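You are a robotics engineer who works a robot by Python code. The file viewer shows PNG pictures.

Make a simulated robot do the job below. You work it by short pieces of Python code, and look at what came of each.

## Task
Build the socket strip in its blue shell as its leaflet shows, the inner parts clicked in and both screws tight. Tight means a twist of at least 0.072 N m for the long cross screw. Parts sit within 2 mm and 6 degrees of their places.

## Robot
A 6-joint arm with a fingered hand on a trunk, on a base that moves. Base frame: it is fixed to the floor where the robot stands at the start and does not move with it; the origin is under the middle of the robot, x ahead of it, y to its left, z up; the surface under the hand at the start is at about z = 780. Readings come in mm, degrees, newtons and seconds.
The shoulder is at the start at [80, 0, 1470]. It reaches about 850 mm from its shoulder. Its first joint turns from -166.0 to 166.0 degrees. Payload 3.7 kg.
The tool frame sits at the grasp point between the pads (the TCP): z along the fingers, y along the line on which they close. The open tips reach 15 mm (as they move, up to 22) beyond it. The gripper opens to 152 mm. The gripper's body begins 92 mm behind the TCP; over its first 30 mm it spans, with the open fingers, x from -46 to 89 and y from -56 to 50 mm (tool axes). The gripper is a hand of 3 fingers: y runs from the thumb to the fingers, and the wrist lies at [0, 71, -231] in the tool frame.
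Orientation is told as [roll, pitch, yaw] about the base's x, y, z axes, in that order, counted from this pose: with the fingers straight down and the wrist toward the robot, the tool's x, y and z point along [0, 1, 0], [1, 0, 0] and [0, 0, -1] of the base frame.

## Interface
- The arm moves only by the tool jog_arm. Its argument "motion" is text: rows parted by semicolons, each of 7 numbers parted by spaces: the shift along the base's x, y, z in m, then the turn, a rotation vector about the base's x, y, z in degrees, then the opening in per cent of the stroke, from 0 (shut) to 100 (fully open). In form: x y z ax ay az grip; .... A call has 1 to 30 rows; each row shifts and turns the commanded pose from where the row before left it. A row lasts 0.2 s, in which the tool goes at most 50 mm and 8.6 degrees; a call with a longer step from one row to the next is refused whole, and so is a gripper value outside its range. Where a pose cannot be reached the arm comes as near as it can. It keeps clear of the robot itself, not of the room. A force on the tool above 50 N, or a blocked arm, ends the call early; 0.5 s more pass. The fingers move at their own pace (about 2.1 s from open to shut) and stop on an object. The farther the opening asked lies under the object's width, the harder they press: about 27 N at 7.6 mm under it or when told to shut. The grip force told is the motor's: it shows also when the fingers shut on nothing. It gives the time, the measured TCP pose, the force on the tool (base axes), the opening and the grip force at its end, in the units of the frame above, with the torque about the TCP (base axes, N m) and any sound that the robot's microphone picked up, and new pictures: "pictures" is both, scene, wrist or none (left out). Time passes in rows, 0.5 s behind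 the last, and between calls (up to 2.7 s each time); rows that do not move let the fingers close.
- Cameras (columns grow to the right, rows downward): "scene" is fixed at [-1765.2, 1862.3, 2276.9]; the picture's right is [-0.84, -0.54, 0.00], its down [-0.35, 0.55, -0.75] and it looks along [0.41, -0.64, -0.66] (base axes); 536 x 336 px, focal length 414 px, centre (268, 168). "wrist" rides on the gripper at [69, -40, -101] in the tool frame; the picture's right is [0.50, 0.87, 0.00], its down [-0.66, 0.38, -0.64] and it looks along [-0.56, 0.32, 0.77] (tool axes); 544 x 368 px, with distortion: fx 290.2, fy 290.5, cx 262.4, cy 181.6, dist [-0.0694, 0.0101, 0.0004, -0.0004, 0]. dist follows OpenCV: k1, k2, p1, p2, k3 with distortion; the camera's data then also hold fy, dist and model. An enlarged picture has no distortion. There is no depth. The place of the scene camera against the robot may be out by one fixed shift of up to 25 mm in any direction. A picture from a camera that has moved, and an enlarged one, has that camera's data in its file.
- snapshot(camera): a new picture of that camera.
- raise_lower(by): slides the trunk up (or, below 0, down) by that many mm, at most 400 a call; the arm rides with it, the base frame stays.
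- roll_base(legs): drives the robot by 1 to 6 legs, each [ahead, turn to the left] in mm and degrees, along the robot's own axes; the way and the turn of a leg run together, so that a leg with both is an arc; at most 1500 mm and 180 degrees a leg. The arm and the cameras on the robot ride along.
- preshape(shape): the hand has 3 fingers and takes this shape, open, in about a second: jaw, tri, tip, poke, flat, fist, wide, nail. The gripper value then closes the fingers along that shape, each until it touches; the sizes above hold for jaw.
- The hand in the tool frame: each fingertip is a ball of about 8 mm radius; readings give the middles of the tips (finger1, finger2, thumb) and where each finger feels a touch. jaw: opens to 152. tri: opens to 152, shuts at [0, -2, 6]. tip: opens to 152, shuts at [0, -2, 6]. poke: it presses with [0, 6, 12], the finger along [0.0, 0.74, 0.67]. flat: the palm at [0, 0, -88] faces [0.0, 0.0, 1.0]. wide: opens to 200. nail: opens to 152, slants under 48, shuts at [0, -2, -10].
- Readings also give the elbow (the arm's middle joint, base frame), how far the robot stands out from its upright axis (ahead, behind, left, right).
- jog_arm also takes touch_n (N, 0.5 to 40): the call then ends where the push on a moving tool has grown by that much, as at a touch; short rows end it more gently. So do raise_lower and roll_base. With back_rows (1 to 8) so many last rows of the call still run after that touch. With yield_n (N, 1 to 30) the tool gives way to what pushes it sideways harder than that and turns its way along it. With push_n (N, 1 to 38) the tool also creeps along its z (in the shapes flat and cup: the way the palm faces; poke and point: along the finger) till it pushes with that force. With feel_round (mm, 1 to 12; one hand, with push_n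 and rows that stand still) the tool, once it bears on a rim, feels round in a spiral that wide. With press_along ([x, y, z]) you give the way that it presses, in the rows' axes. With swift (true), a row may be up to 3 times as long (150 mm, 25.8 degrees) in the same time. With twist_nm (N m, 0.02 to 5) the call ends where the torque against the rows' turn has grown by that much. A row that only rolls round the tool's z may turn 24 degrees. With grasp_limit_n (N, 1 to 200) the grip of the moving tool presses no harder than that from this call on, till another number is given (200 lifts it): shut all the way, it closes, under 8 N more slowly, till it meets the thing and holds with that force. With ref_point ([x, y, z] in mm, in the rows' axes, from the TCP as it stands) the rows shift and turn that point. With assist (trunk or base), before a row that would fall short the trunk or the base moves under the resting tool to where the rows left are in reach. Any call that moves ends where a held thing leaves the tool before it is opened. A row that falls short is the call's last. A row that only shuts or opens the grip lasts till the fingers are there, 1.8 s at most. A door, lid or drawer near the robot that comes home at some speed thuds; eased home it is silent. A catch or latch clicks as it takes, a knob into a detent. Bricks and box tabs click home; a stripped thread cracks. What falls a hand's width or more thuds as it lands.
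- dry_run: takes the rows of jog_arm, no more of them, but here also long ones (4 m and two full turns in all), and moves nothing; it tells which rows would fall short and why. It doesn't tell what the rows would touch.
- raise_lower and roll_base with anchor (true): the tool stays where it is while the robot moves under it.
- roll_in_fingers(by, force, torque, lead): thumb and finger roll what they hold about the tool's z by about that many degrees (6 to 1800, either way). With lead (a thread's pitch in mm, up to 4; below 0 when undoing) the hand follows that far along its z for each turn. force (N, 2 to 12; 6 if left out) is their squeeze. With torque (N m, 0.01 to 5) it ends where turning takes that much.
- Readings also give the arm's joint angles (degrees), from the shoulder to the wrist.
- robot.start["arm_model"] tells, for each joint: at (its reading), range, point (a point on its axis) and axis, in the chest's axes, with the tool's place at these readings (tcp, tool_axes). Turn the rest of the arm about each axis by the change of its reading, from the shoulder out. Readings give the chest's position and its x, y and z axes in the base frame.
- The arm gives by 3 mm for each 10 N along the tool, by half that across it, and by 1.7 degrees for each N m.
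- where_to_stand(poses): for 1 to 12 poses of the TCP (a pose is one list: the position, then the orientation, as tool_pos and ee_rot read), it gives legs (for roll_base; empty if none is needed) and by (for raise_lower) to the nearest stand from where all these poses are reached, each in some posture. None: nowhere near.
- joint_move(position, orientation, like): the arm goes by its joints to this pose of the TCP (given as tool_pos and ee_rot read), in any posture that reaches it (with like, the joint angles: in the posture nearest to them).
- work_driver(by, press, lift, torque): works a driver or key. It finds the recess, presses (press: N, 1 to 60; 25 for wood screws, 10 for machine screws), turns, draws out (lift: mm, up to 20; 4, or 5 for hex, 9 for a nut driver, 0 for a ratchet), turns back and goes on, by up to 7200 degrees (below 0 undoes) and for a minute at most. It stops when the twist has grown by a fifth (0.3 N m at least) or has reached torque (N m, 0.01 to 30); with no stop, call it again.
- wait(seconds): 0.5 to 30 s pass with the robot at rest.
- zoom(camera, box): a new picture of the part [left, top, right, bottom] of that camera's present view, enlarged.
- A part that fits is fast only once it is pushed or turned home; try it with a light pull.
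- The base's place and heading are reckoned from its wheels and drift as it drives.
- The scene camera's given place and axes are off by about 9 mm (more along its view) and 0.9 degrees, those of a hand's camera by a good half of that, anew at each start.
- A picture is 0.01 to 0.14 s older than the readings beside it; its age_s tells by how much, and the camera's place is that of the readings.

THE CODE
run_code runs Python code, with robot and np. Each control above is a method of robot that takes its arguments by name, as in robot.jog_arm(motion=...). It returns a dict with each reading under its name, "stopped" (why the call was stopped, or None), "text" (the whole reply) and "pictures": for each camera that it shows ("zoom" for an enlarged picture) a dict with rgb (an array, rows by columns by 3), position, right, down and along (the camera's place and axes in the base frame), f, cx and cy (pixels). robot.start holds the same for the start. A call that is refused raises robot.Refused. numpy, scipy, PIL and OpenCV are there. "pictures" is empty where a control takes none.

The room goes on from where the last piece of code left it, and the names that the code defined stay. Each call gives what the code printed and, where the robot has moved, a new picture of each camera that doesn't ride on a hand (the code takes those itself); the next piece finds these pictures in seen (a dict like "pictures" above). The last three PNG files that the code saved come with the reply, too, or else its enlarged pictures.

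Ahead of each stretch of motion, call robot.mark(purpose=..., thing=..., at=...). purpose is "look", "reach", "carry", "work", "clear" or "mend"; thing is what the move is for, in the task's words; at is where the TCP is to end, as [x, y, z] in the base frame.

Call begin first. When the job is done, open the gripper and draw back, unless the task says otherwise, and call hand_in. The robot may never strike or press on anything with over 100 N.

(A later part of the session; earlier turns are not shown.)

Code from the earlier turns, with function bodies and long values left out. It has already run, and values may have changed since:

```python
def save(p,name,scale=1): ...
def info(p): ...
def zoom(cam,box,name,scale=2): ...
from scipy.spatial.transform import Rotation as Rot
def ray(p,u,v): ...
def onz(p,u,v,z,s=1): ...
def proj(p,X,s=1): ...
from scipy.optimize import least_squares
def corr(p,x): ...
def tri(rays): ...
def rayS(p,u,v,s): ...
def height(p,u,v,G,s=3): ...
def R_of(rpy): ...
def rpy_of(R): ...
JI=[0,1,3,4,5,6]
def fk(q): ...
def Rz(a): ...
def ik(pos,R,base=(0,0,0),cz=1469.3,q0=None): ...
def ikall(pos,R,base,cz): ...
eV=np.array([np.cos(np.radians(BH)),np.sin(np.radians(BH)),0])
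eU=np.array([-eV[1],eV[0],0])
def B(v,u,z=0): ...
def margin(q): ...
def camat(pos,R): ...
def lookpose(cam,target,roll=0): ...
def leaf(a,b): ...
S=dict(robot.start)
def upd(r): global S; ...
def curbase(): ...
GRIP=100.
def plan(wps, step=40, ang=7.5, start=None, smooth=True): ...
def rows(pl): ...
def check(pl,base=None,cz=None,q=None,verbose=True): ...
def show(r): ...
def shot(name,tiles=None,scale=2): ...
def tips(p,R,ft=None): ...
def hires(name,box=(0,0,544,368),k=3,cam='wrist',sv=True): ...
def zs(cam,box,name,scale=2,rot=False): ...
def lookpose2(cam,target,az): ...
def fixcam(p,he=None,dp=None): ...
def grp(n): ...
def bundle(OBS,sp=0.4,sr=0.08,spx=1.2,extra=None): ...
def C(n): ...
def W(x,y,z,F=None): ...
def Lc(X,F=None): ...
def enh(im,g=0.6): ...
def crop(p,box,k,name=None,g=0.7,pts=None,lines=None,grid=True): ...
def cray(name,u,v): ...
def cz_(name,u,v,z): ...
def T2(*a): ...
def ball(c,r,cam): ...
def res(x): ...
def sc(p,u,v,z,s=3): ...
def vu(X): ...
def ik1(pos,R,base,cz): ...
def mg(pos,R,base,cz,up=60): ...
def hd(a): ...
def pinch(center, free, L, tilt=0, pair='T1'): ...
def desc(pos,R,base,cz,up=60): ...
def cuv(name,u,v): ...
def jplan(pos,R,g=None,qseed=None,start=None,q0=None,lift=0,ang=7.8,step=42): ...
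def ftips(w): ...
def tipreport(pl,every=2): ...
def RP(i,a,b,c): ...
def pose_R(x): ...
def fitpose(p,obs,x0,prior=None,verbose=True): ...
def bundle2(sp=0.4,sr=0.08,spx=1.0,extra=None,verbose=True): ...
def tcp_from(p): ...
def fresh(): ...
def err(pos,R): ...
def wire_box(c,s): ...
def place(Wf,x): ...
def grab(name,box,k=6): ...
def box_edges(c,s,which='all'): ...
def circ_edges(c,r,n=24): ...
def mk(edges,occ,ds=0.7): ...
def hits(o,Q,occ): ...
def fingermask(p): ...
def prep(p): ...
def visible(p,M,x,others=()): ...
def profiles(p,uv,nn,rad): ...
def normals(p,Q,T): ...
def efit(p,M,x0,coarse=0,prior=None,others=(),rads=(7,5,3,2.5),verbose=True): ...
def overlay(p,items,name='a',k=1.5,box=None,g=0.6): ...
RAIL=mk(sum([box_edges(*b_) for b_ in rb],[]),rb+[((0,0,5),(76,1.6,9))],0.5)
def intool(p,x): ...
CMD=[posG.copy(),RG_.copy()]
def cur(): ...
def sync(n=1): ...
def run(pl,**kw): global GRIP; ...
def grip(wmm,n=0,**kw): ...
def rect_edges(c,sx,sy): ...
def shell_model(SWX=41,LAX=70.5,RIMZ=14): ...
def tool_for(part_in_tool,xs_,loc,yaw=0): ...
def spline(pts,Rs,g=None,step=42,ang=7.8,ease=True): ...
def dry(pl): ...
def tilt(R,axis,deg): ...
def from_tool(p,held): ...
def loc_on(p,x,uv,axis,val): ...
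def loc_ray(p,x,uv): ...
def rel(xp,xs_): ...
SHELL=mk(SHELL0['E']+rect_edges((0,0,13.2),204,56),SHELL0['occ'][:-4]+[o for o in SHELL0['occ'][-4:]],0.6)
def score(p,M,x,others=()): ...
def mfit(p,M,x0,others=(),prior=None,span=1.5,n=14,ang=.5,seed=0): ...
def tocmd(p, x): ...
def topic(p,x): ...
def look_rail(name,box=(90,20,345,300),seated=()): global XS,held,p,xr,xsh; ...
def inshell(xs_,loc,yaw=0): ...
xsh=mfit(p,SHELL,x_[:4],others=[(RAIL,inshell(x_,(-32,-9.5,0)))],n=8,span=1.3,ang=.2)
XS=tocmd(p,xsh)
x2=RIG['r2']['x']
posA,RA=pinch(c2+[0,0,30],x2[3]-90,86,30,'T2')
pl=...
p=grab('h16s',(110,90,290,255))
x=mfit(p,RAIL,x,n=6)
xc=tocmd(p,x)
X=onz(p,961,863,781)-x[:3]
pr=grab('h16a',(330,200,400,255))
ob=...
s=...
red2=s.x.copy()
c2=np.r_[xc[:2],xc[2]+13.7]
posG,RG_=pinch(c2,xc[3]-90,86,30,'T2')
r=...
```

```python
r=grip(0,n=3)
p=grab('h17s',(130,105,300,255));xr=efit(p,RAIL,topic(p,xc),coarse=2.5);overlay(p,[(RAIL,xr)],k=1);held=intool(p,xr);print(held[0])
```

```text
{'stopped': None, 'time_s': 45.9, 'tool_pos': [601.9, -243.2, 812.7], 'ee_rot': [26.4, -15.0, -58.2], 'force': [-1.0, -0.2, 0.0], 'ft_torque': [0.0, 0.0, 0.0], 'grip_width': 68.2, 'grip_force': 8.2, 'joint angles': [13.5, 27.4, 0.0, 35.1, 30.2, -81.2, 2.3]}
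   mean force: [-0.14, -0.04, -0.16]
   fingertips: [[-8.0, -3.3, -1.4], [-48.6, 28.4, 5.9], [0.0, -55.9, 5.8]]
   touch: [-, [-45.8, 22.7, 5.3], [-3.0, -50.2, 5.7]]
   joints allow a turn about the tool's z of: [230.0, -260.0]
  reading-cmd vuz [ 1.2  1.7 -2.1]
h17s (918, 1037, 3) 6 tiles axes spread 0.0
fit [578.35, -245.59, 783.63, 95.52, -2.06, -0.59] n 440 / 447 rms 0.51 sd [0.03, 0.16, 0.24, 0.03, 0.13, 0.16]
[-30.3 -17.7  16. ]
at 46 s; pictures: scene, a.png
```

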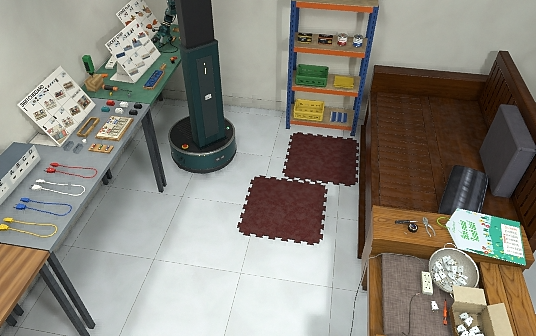

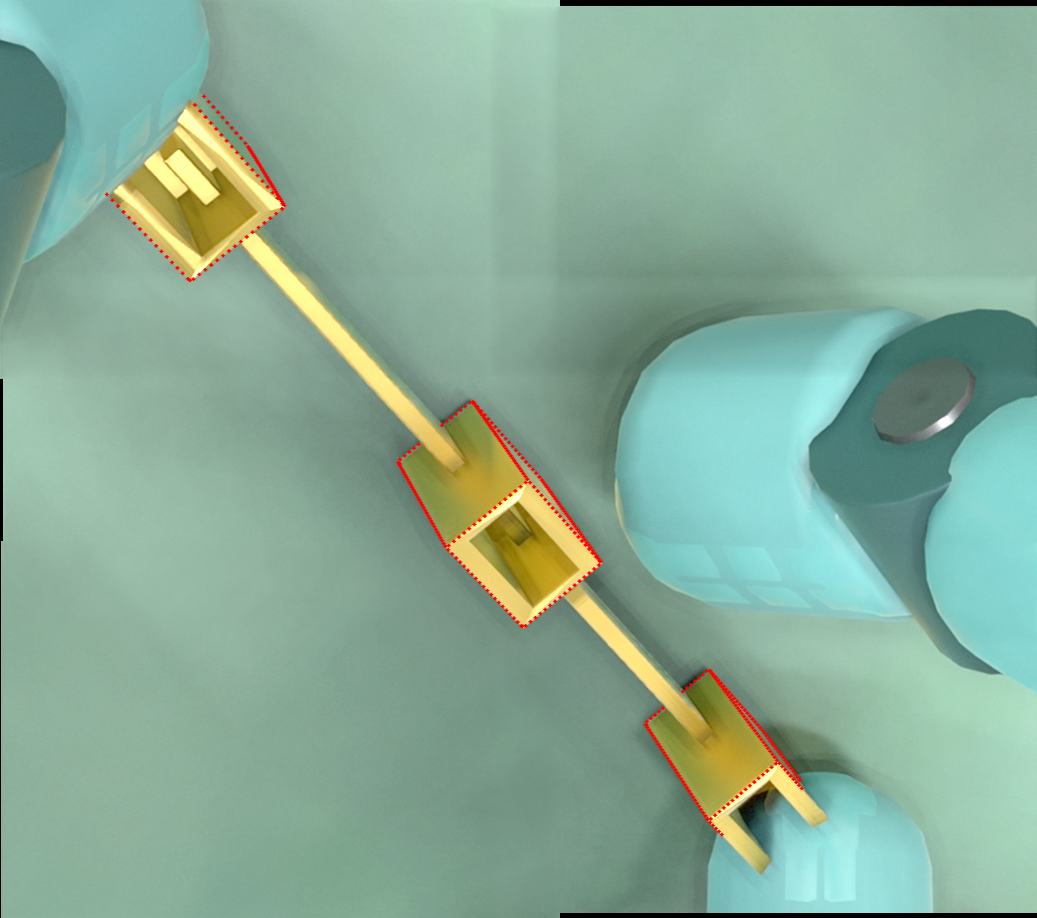

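```python
posH,RH=tool_for(held,XS,(-32,9.5,31));p0,R0c=cur()
pl=spline([p0+[0,0,14],p0+[-6,6,38],B(405,-370,872),B(385,-250,876),B(380,-60,872),posH],[R0c,R0c,tilt(R0c,[0,0,1],5),tilt(tilt(RH,eV,-6),[0,0,1],-5),tilt(RH,eU,14),RH],step=38)
check(pl,verbose=False);t=dry(pl)
if 'every row' in t:
    robot.mark(purpose='carry',thing='second contact rail',at=(posH-[0,0,31]).round().tolist())
    r=run(pl,grasp_limit_n=6)
    def look_rail(name,box=(90,20,345,300)):
        global p,xr,xsh,XS,held
        p=grab(name,box);xr=efit(p,RAIL,from_tool(p,held),coarse=2);x_=topic(p,XS)
        xsh=mfit(p,SHELL,x_[:4],others=[(RAIL,xr),(RAIL,inshell(x_,(-32,-9.5,0)))],n=10,span=1,ang=.2)
        overlay(p,[(RAIL,xr),(SHELL,xsh),(RAIL,inshell(xsh,(-32,-9.5,0)))],k=1);o=rel(xr,xsh);XS=tocmd(p,xsh);held=intool(p,xr);print('XS',np.round(XS,2).tolist());return o
    look_rail('h18s')
```

```text
rows 16 worst 0.0 margin 7.7 q end [-92. -21. 105.  21. -57.  93.]
every row is in reach
{'stopped': 'stopped in row 4: the held thing left the tool; the commanded pose is now the measured one', 'time_s': 47.0, 'tool_pos': [570.7, -221.0, 863.2], 'ee_rot': [26.4, -14.8, -56.3], 'force': [0.9, 0.2, 0.1], 'ft_torque': [0.04, 0.02, 0.01], 'grip_width': 44.1, 'grip_force': 0.0, 'joint angles': [13.4, 13.2, 0.0, 70.6, 29.8, -100.6, 11.6]}
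   fingertips: [[3.2, 1.5, 6.7], [-32.9, 18.6, 6.9], [0.0, -39.7, 5.6]]
   joints allow a turn about the tool's z of: [150.0, -180.0]
   stopped in row 4: the held thing left the tool; the commanded pose is now the measured one
  reading-cmd vuz [ 121.2 -453.6    7.2]
h18s (1748, 1603, 3) 15 tiles axes spread 0.0010999999999999899
fit [545.57, -224.88, 832.72, 98.29, -0.8, -0.27] n 69 / 319 rms 1.09 sd [0.1, 0.55, 1.08, 0.13, 0.38, 0.63]
code55:7: RuntimeWarning: Mean of empty slice.
  d=(M['P'][visible(p,M,x0,others)].mean(0)@pose_R(x0).T+x0[:3])-p['position'];d/=np.linalg.norm(d)
numpy/_core/_methods.py:136: RuntimeWarning: invalid value encountered in divide
  ret = um.true_divide(
numpy/_core/fromnumeric.py:3860: RuntimeWarning: Mean of empty slice.
  return _methods._mean(a, axis=axis, dtype=dtype,
numpy/_core/_methods.py:144: RuntimeWarning: invalid value encountered in divide
  ret = ret.dtype.type(ret / rcount)
code43:38: RuntimeWarning: invalid value encountered in cast
  ii=np.clip(uv.round().astype(int),0,[Wd-1,H-1]);v&=~p['mask'][ii[:,1],ii[:,0]];return v
scores [nan]
numpy/_core/_methods.py:222: RuntimeWarning: Degrees of freedom <= 0 for slice
  ret = _var(a, axis=axis, dtype=dtype, out=out, ddof=ddof,
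numpy/_core/_methods.py:180: RuntimeWarning: invalid value encountered in divide
  arrmean = um.true_divide(arrmean, div, out=arrmean,
numpy/_core/_methods.py:214: RuntimeWarning: invalid value encountered in scalar divide
  ret = ret.dtype.type(ret / rcount)
fit [259.96, 176.47, 796.14, 113.28] n 0 / 0 rms nan sd [0.0, 0.0, 0.0, 0.0]
part in shell: xyz [-481.55, -103.75, 36.58] rot xyz [-0.8, -0.27, -14.98]
XS [261.16, 176.29, 794.32, 113.3, -0.12, 0.1]
at 49 s; pictures: scene, a.png
```

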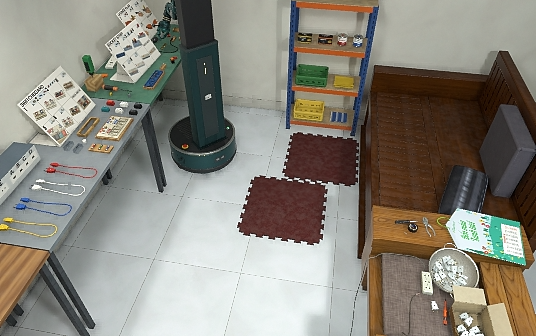

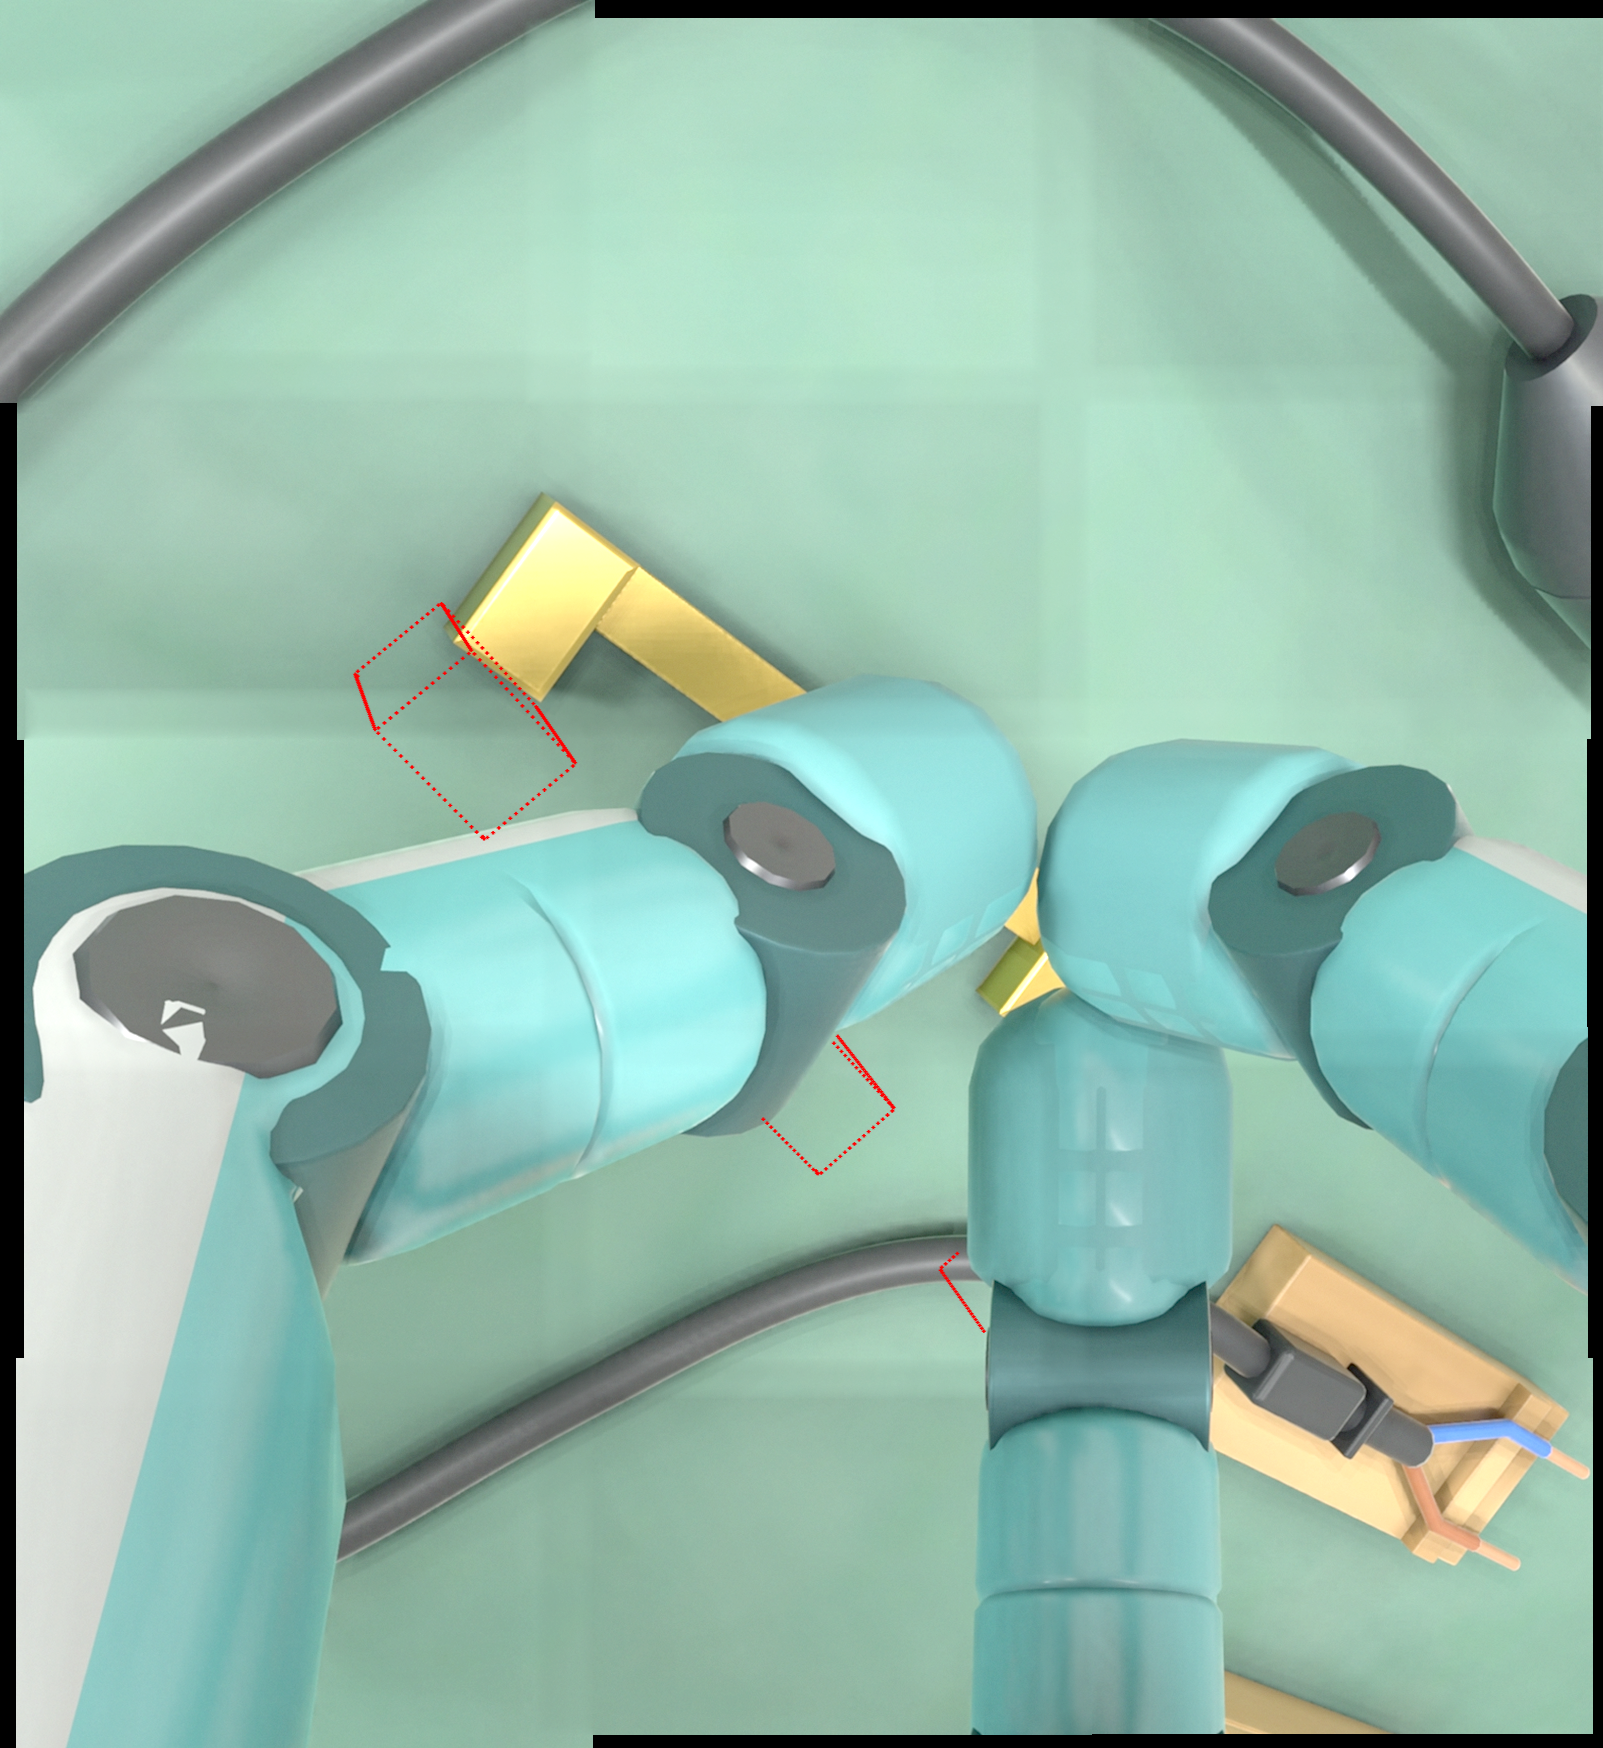

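```python
XS=np.array([261.2,176.3,794.3,113.3,0,0])
p=grab('h19s',(90,60,345,250))
x=fitpose(C('h18s'),[((43,-4,0),(555,503)),((33,-4,0),(638,567)),((33,-4,16.7),(541,702)),((43,-4,16.7),(456,637)),((43,4,0),(543,492)),((43,4,16.7),(443,628)),((-33,-4,16.7),(1000,1015)),((-33,4,16.7),(977,992))],[580,-245,785,105,-90,0],prior=lambda y:[(y[4]+90)/.2,y[5]/.2])
x=efit(p,RAIL,x,coarse=2,prior=lambda y:[(y[4]+90)/.1,y[5]/.1]);overlay(p,[(RAIL,x)],k=1);xl=tocmd(p,x);print(xl,vu(xl[:3]),CMD[0],p['tp'])
r=upd(robot.wait(seconds=0.5)) if False else None
shot('b');zs('scene',[150,20,190,50],'c',2);
```

```text
h19s (1181, 1578, 3) 12 tiles axes spread 0.0
pose [574.0, -228.1, 785.29, 111.84, -89.99, 0.1] rms 1.43 max 4.5
fit [573.89, -228.29, 784.32, 112.08, -89.99, 0.05] n 253 / 308 rms 0.55 sd [0.05, 0.07, 0.24, 0.07, 0.1, 0.09]
[ 575.3 -228.3  783.7  112.1  -90.1    0.1] [ 445.6 -429.6  783.7] [ 568.4 -220.5  864.1] [ 567.2 -220.5  864.8]
at 49 s; pictures: a.png, b.png, c.png
```

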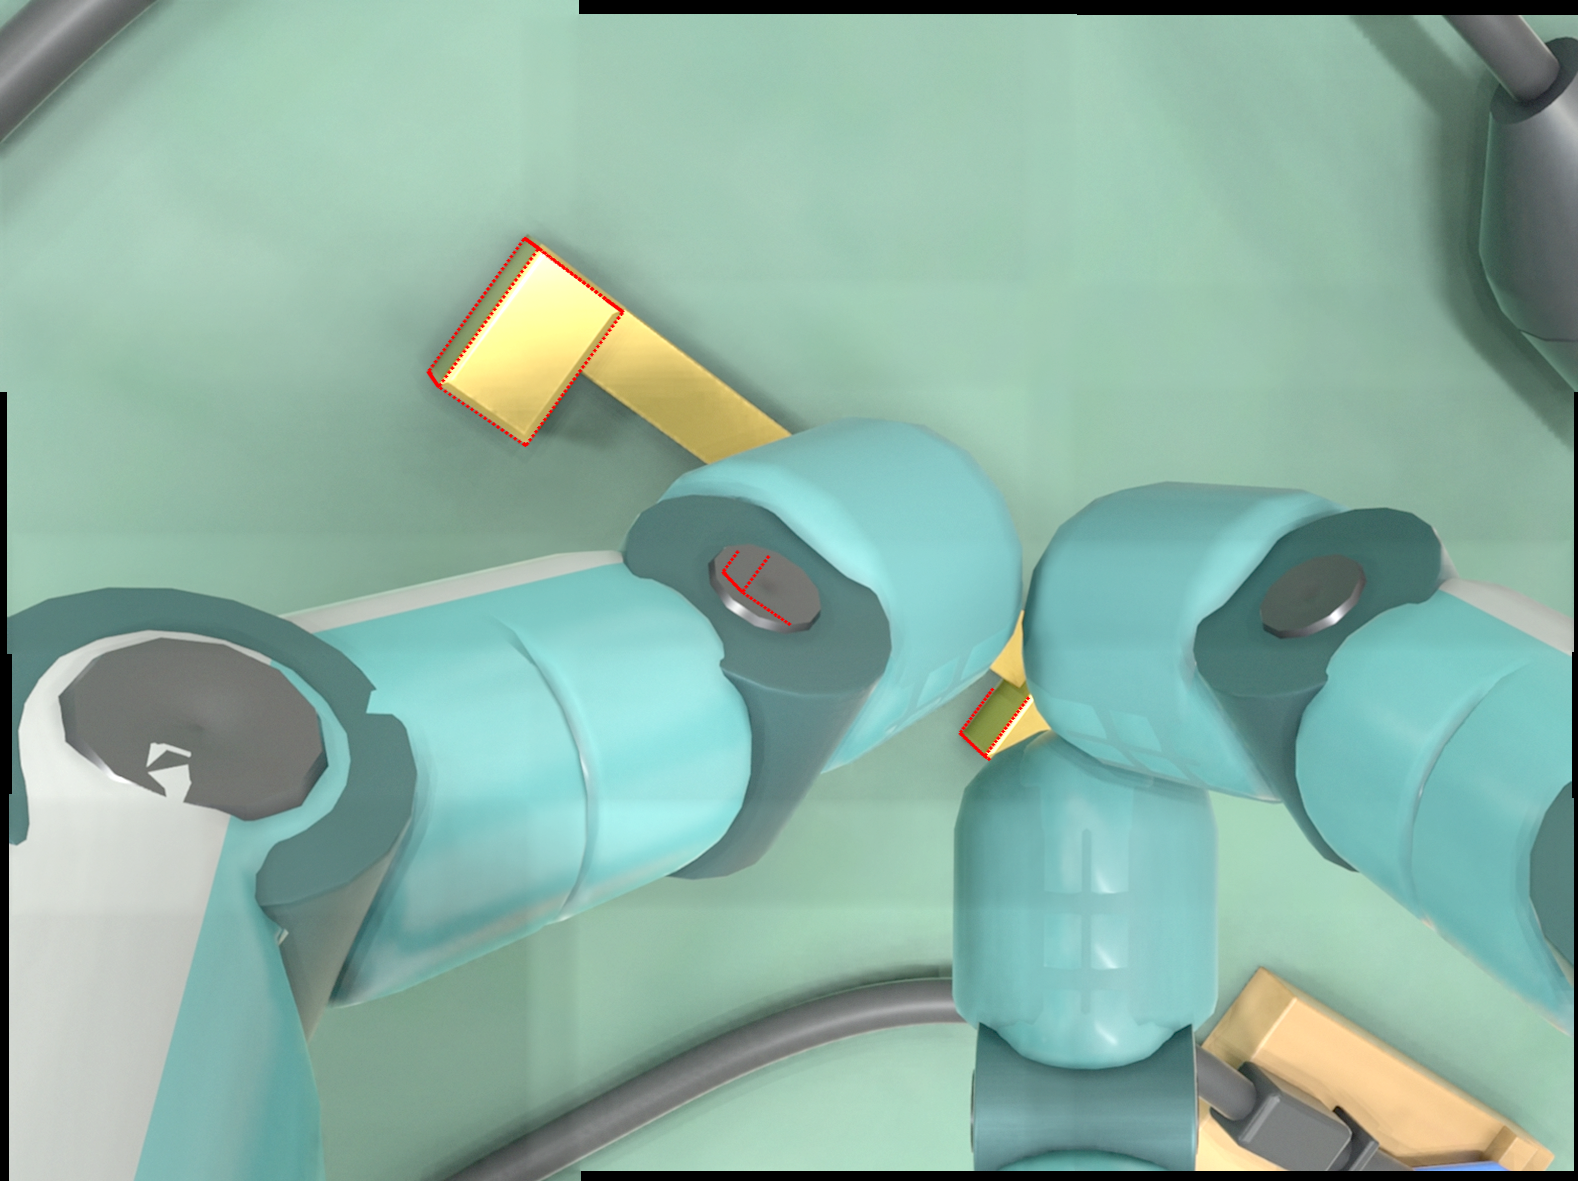

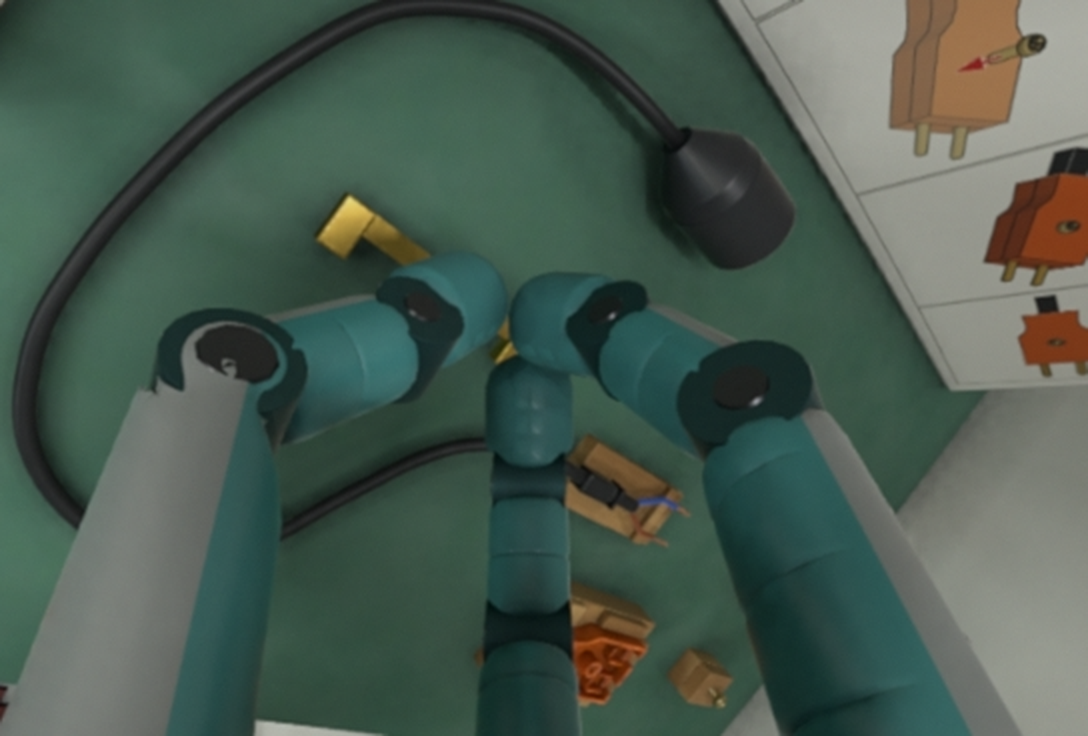

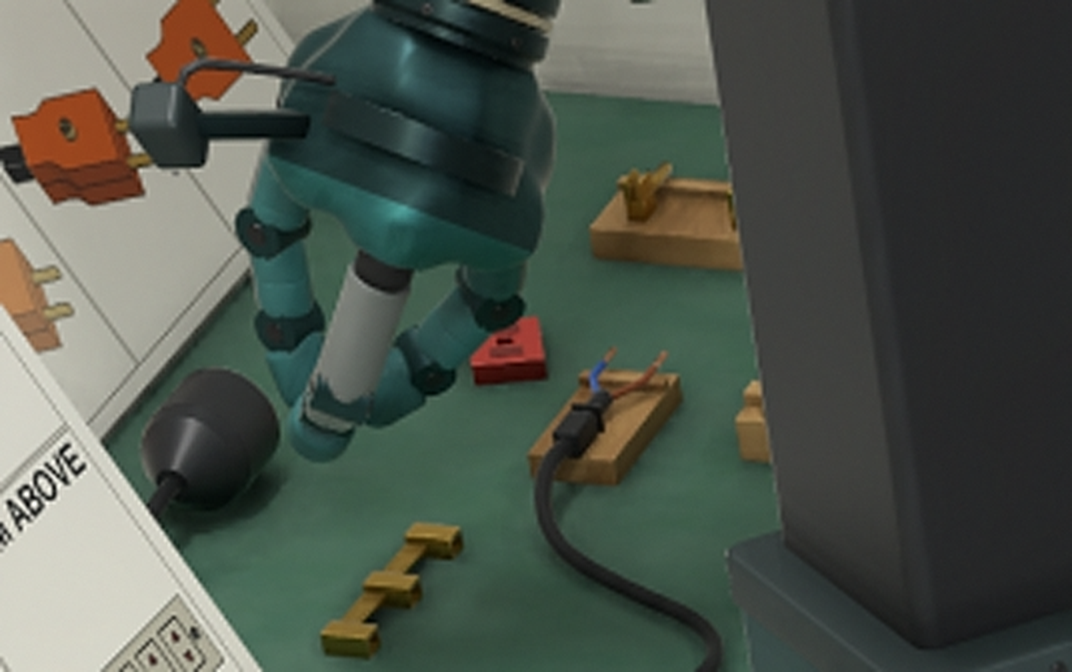

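```python
b,cz=curbase();TZ=781.0
bot=np.r_[xl[:2],TZ];fw=hd(xl[3]-90)
for czz in (1469,1420,1380,1340,1300):
    s='';q=np.array(S['joint angles'],float)
    for t in (65,55,40,25,10,0,-10,-20):
        f_=(65-t)/85;c=bot-fw*13*(1-f_)+fw*8*f_+[0,0,8+6*f_]
        pos,R=pinch(c,xl[3]-90,86,t,'T2');q,e,pts=ik(pos,R,b,czz,q);s+=f' t{t}:'+(f'{margin(q):.0f}({q[3]:.0f},{q[5]:.0f})' if e<1 else '--')
    print(czz,s)
```

```text
1469  t65:-- t55:-- t40:-- t25:-- t10:-- t0:-- t-10:-- t-20:--
1420  t65:24(42,-91) t55:21(53,-94) t40:16(58,-99) t25:12(51,-103) t10:17(19,-94) t0:-- t-10:-- t-20:--
1380  t65:15(61,-100) t55:12(68,-103) t40:7(71,-108) t25:2(65,-113) t10:2(47,-113) t0:-- t-10:-- t-20:--
1340  t65:8(74,-107) t55:5(79,-110) t40:-- t25:-- t10:-- t0:-- t-10:-- t-20:--
1300  t65:2(84,-113) t55:-- t40:-- t25:-- t10:-- t0:-- t-10:0(14,-115) t-20:--
at 49 s; pictures: none, as the robot has not moved
```

```python
for czz in (1440,1420):
  for cv_,cu in ((430,-425),(400,-410),(370,-400)):
    s=''
    for fr in (22,0,-20,-40,-60,-80):
        pos,R=pinch(B(cv_,cu,795),fr,86,-18,'T2');q,e=ik1(pos,R,b,czz);s+=f' f{fr}:'+(f'{margin(q):.0f}({q[3]:.0f},{q[5]:.0f})' if e<1 else '--')
    print(czz,cv_,cu,s)
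  s=''
  for t in (68,62,55):
    for dz in (0,25):
        pos,R=pinch(bot-fw*13+[0,0,8+dz],xl[3]-90,86,t,'T2');q,e=ik1(pos,R,b,czz);s+=f' t{t}+{dz}:'+(f'{margin(q):.0f}({q[3]:.0f},{q[5]:.0f})' if e<1 else '--')
  print(s)
```

```text
1440 430 -425  f22:-- f0:-- f-20:-- f-40:-- f-60:-- f-80:--
1440 400 -410  f22:-- f0:-- f-20:-- f-40:-- f-60:-- f-80:26(28,-76)
1440 370 -400  f22:-- f0:-- f-20:-- f-40:-- f-60:-- f-80:32(42,-83)
 t68+0:-- t68+25:24(40,-91) t62+0:30(33,-85) t62+25:22(49,-93) t55+0:26(43,-89) t55+25:19(55,-96)
1420 430 -425  f22:-- f0:-- f-20:-- f-40:-- f-60:-- f-80:15(17,-72)
1420 400 -410  f22:-- f0:-- f-20:-- f-40:-- f-60:-- f-80:33(43,-82)
1420 370 -400  f22:-- f0:-- f-20:-- f-40:-- f-60:24(30,-91) f-80:28(52,-87)
 t68+0:26(36,-89) t68+25:19(51,-96) t62+0:23(46,-92) t62+25:17(58,-98) t55+0:20(53,-95) t55+25:15(63,-100)
at 49 s; pictures: none, as the robot has not moved
```

```python
OLD=np.array([262.3,173.3,0,112.6])
def o2n(X): return Rz(XS[3]-OLD[3])@(np.array(X,float)-OLD[:3])+np.r_[XS[:2],0]
def obstacles():
    a=o2n([353.4,269.9,786]);e1=Rz(XS[3]-OLD[3])@np.array([.318,-.948,0]);e2=Rz(XS[3]-OLD[3])@np.array([.519,.174,.837])
    return {'leaf1':(a,e1,e2,420,297),'leaf2':(LF2,LF2d,np.cross([0,0,1],LF2d)*.547+[0,0,.837],420,297),'wall':(WALL+[0,0,700],-WALLd,np.array([0,0,1.]),2000,1000)}
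p4=C('h4');LF2=onz(p4,646,773,786);t_=onz(p4,172,662,786);LF2d=(t_-LF2)/np.linalg.norm(t_-LF2);print(vu(LF2),vu(LF2d))
w1,w2=onz(p4,600,940,781),onz(p4,760,972,781);WALLd=hd(XS[3]);WALL=(w1+w2)/2+WALLd*1000;WALL[2]=0;print(vu(w1),vu(w2))
def spheres(pos,R,g,pts):
    r=8+g*1.52/2;L=[]
    for n,d in(('f1',[.866,.5,0]),('f2',[-.866,.5,0]),('th',[0,-1,0])):
        d=np.array(d);L+=[(n,d*r+[0,0,6],9),(n+'k',d*(r+8+(84-r)*.1)+[0,0,-18],11),(n+'m',d*(38+r*.45)+[0,0,-48],13),(n+'b',d*40+[0,0,-90],14)]
    L+=[('palm',[0,0,-115],52),('neck',[0,20,-160],42),('fl',[0,45,-195],42),('wrist',[0,71,-231],48),('cam',[72,-42,-105],20)]
    out=[(n,pos+R@np.array(c,float),rr) for n,c,rr in L]
    if pts is not None:
        out+=[('fore%d'%i,pts[2]+(pts[4]-pts[2])*i/6,43) for i in range(1,6)]+[('elbow',pts[2],58)]+[('upper',pts[1]+(pts[2]-pts[1])*i/4,52) for i in(2,3)]
    return out
def clear(pl,cz=None,base=None,q=None,n=4,extra={}):
    b,c=curbase();cz=c if cz is None else cz;base=b if base is None else base;q=np.array(S['joint angles'] if q is None else q,float);OB={**obstacles(),**extra};best={};worst=0;mm=999
    for k,(pos,R,g) in enumerate(pl):
        q,e,pts=ik(pos,R,base,cz,q);worst=max(worst,e);mm=min(mm,margin(q))
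        for nm,c_,rr in spheres(pos,R,g,pts):
            for on,(a,e1,e2,l1,l2) in OB.items():
                d=c_-a;cl=np.linalg.norm(d-e1*np.clip(d@e1,0,l1)-e2*np.clip(d@e2,0,l2))-rr
                if cl<best.get(on,(1e9,))[0]:best[on]=(round(cl,1),nm,k)
            if len(nm)>2 and c_[2]-rr-781<best.get('table',(1e9,))[0]:best['table']=(round(c_[2]-rr-781,1),nm,k)
    print('rows',len(pl)-1,'ikerr',round(worst,1),'margin',round(mm,1),'q',q[JI].round(),{k:(float(v[0]),v[1],v[2]) for k,v in best.items()});return q
T0=63
pP,RP_=pinch(bot-fw*13+[0,0,8],xl[3]-90,86,T0,'T2')
def flip_path(start,c0,f0,c1,f1,t1,n=16):
    out=[]
    for k in range(n+1):
        s=k/n;a=min(1,s*1.12);t=T0+(t1-T0)*s;fr=f0+(f1-f0)*np.clip((s-.1)/.9,0,1)
        lean=np.radians(90-(T0-t));h=13*np.cos(lean)+8*np.sin(lean)
        c=c0+(c1-c0)*s;c[2]=TZ+h+6*min(1,s*6)-3*s
        pos,R=pinch(c,fr,86,t,'T2');out.append((pos,R,0))
    return out
fl=flip_path(None,bot-fw*13,xl[3]-90,B(390,-412,0),-62,-14)
q=clear([(pP+[0,0,25],RP_,70),(pP,RP_,70)],cz=1419);q=clear(fl,cz=1419,q=q)
pos,R=pinch(B(390,-412,794.5),-62,86,30,'T2');clear([(pos,R,75),(pos+[0,0,50],R,75)],cz=1419,q=q)
print(max(np.degrees(Rot.from_matrix(b_[1]@a_[1].T).magnitude()) for a_,b_ in zip(fl[:-1],fl[1:])))
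```

```text
[ 576.4 -355.   786. ] [ 0.1 -1.   0. ]
[ 769.6 -319.8  781. ] [ 765.4 -213.9  781. ]
rows 1 ikerr 0.0 margin 17.3 q [ 29.  18.  46.  43. -92. -41.] {'leaf1': (57.2, 'thk', 1), 'leaf2': (127.9, 'f1', 1), 'wall': (287.5, 'f1', 0), 'table': (2.3, 'thk', 1)}
rows 16 ikerr 0.0 margin 18.3 q [ 20.  30.  38.  45. -89.  77.] {'leaf1': (50.5, 'cam', 7), 'leaf2': (125.9, 'cam', 13), 'wall': (257.1, 'cam', 12), 'table': (16.9, 'f1k', 16)}
rows 1 ikerr 0.0 margin 41.5 q [  5.  -4. 103.  24. -74.  86.] {'leaf1': (61.8, 'thm', 0), 'leaf2': (117.5, 'thk', 0), 'wall': (287.4, 'cam', 1), 'table': (19.3, 'thk', 0)}
7.566536768565343
at 49 s; pictures: none, as the robot has not moved
```

```python
T0=60
pP,RP_=pinch(bot-fw*13+[0,0,8],xl[3]-90,86,T0,'T2')
pl=spline([pP+[0,0,68]],[RP_],g=107/1.52,ease=False);pl+=[pl[-1]];clear(pl);t=dry(pl)
robot.mark(purpose='mend',thing='second contact rail',at=pP.round().tolist())
r=run(pl,grasp_limit_n=7)
def trunk(by,**kw):
    z0=S['chest position'][2];r=upd(robot.raise_lower(by=by,**kw));show(r)
    if not kw.get('anchor'): CMD[0]=CMD[0]+[0,0,by]
    print('  chest dz',round(S['chest position'][2]-z0,1),'reading-cmd',vu(np.array(r['tool_pos'])-CMD[0]));return r
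r=trunk(-50)
p=grab('h20s',(110,90,300,265));x=efit(p,RAIL,topic(p,xl),coarse=4,prior=lambda y:[(y[4]+90)/.1,y[5]/.1]);x=mfit(p,RAIL,x,n=6,prior=lambda y:[(y[4]+90)/.1,y[5]/.1]);overlay(p,[(RAIL,x)],k=1);xl=tocmd(p,x);print(xl,p['tp']-CMD[0])
```

```text
rows 6 ikerr 0.0 margin 13.9 q [ 28.  15.  57.  42. -97. -33.] {'leaf1': (61.7, 'cam', 0), 'leaf2': (141.3, 'f1', 1), 'wall': (283.2, 'f1', 5), 'table': (71.4, 'f2k', 5)}
every row is in reach
{'stopped': None, 'time_s': 50.4, 'tool_pos': [572.7, -229.2, 886.9], 'ee_rot': [56.4, -26.0, -52.1], 'force': [-0.5, -0.5, -0.4], 'ft_torque': [-0.04, 0.04, 0.02], 'grip_width': 91.7, 'grip_force': 0.1, 'joint angles': [27.9, 15.1, 0.0, 56.2, 42.0, -96.6, -33.2]}
   fingertips: [[46.1, 26.7, 5.6], [-46.1, 26.9, 5.7], [0.0, -55.3, 6.3]]
   joints allow a turn about the tool's z of: [50.0, -130.0]
  reading-cmd vuz [0.8 0.2 1.4]
{'stopped': None, 'time_s': 51.9, 'tool_pos': [571.0, -229.5, 835.8], 'ee_rot': [56.4, -25.9, -52.1], 'force': [0.4, -0.2, -0.7], 'ft_torque': [0.02, -0.02, 0.04], 'grip_width': 103.6, 'grip_force': 0.0, 'joint angles': [27.8, 15.2, 0.0, 55.7, 42.0, -96.3, -33.3]}
   fingertips: [[53.1, 31.2, 6.3], [-52.3, 31.3, 6.6], [0.2, -62.1, 6.3]]
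  chest dz -49.3 reading-cmd [-0.9  0.5  0.3]
h20s (1078, 1166, 3) 12 tiles axes spread 0.0
fit [574.79, -229.18, 784.06, 111.8, -90.02, 0.01] n 450 / 475 rms 0.82 sd [0.09, 0.05, 0.15, 0.06, 0.1, 0.09]
scores [3.55, 3.51, 3.35, 3.32, 3.16, 2.99]
fit [574.93, -229.2, 783.93, 111.73, -90.01, 0.05] n 431 / 477 rms 0.7 sd [0.09, 0.05, 0.14, 0.06, 0.1, 0.09]
[ 575.2 -229.   783.2  112.   -90.2   -0. ] [-0.2 -0.1  0.7]
at 52 s; pictures: scene, a.png
```

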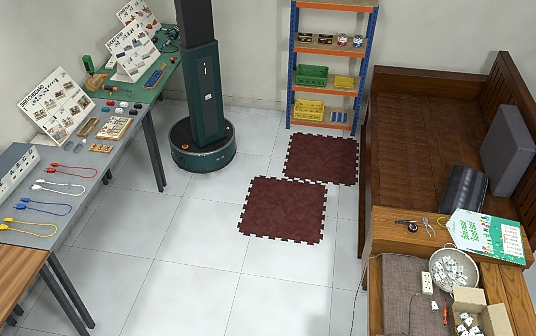

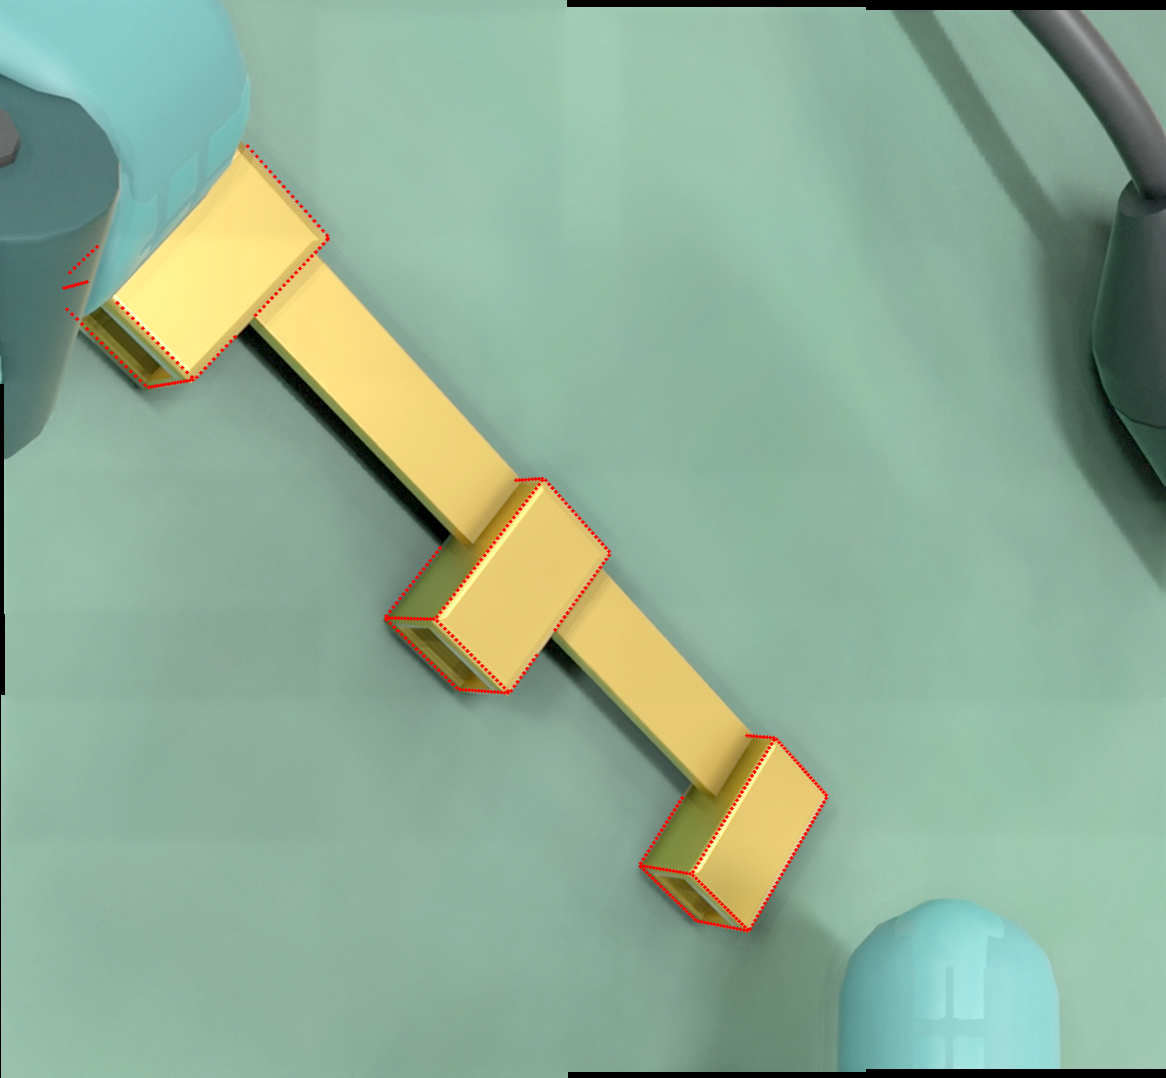

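```python
TZ=xl[2]-4;bot=np.r_[xl[:2],TZ];fw=hd(xl[3]-90)
pP,RP_=pinch(bot-fw*12.5+[0,0,8],xl[3]-90,86,T0,'T2')
r=run(plan([(pP+[0,0,9],RP_,None,10),(pP-[0,0,3.5],RP_,None,2)]),touch_n=4)
print(CMD[0]-pP)
```

```text
{'stopped': "stopped in row 8: the force on the tool changed by as much as was asked; the commanded pose now lies on the row's line, as far along as the tool got", 'time_s': 54.0, 'tool_pos': [572.9, -229.8, 819.1], 'ee_rot': [56.2, -25.7, -52.0], 'force': [-0.3, 0.5, 1.7], 'ft_torque': [-0.02, 0.03, 0.03], 'grip_width': 105.9, 'grip_force': 0.0, 'joint angles': [27.8, 17.6, 0.0, 48.1, 41.6, -92.4, -36.9]}
   fingertips: [[53.1, 31.2, 6.3], [-52.3, 31.3, 6.6], [0.2, -62.1, 6.3]]
   touch: [-, -, [-5.3, -66.8, 14.0]]
   joints allow a turn about the tool's z of: [30.0, -130.0]
   stopped in row 8: the force on the tool changed by as much as was asked; the commanded pose now lies on the row's line, as far along as the tool got
  reading-cmd vuz [0.5 0.1 6.9]
[-0.6  0.2  3.8]
at 54 s; pictures: scene
```

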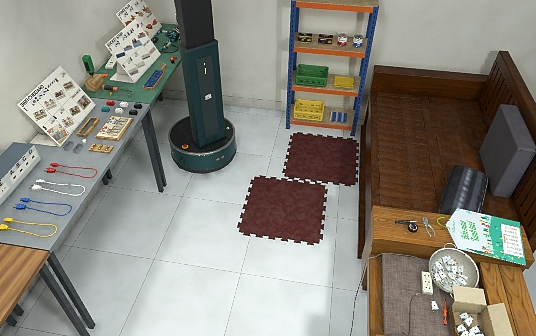

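```python
p=grab('h21s',(110,90,300,265));pr_=lambda y:[(y[4]+90)/.1,y[5]/.1]
x=efit(p,RAIL,topic(p,xl),coarse=4,prior=pr_);x=mfit(p,RAIL,x,n=8,prior=pr_);overlay(p,[(RAIL,x)],k=1);xl=tocmd(p,x);print(xl)
def tips_in(p,x,ft=None):
    return ((tips(p['tp'],R_of(p['rpy']),ft)-x[:3])@pose_R(x)).round(1)
print(tips_in(p,x))
```

```text
h21s (1078, 1166, 3) 12 tiles axes spread 0.0
fit [573.74, -228.78, 784.07, 111.87, -90.02, 0.0] n 525 / 547 rms 0.93 sd [0.07, 0.03, 0.09, 0.05, 0.09, 0.07]
scores [3.37, 3.3, 3.28, 3.2, 3.09, 3.08]
fit [573.42, -228.83, 784.07, 112.4, -90.04, 0.03] n 528 / 548 rms 0.8 sd [0.06, 0.03, 0.09, 0.05, 0.09, 0.07]
[ 574.4 -228.7  783.7  112.4  -90.1    0. ]
[[ -0.9 -85.9 -33.8]
 [-53.4  -6.9  12.3]
 [ 53.8  -6.   12.3]]
at 54 s; pictures: a.png
```

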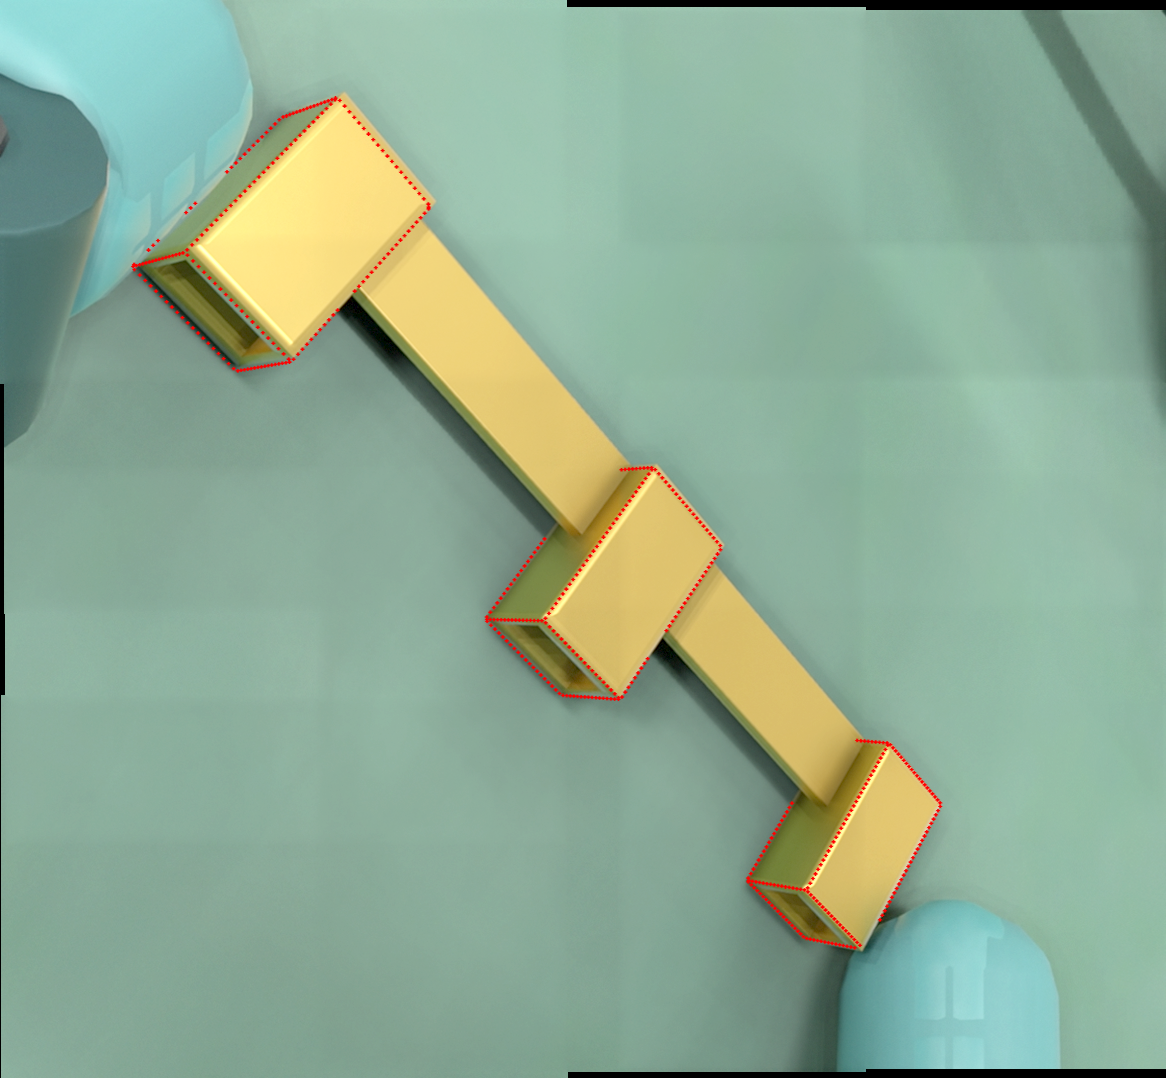

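```python
p0,R0c=cur()
pl=[(p0,R0c,GRIP)]+[(p0-[0,0,.7*k],R0c,0) for k in range(1,6)]+[(p0-[0,0,3.5],R0c,0)]*6
r=run(pl,grasp_limit_n=7)
p=grab('h22s',(110,90,300,265));x=efit(p,RAIL,topic(p,xl),coarse=3);overlay(p,[(RAIL,x)],k=1);print(tips_in(p,x))
```

```text
{'stopped': None, 'time_s': 57.2, 'tool_pos': [572.3, -229.9, 817.6], 'ee_rot': [56.4, -25.3, -52.0], 'force': [-0.9, 0.6, 5.8], 'ft_torque': [0.22, 0.23, 0.03], 'grip_width': 81.9, 'grip_force': 0.2, 'joint angles': [27.9, 18.4, 0.0, 45.9, 41.8, -91.9, -37.5]}
   mean force: [-1.13, 0.7, 6.53]
   fingertips: [[18.7, 10.4, 5.5], [-51.3, 28.8, 5.8], [-0.2, -59.3, 6.0]]
   touch: [-, -, [-5.6, -64.8, 13.3]]
   joints allow a turn about the tool's z of: [20.0, -130.0]
  reading-cmd vuz [ 0.3 -0.1  1.6]
h22s (1078, 1166, 3) 12 tiles axes spread 0.0
fit [570.94, -228.09, 788.56, 112.55, -90.32, -0.76] n 414 / 459 rms 0.79 sd [0.13, 0.07, 0.18, 0.08, 0.25, 0.15]
[[ -1.6 -47.5 -13.9]
 [-52.5  -3.3  12.4]
 [ 49.3  -2.8  11.1]]
at 57 s; pictures: scene, a.png
```

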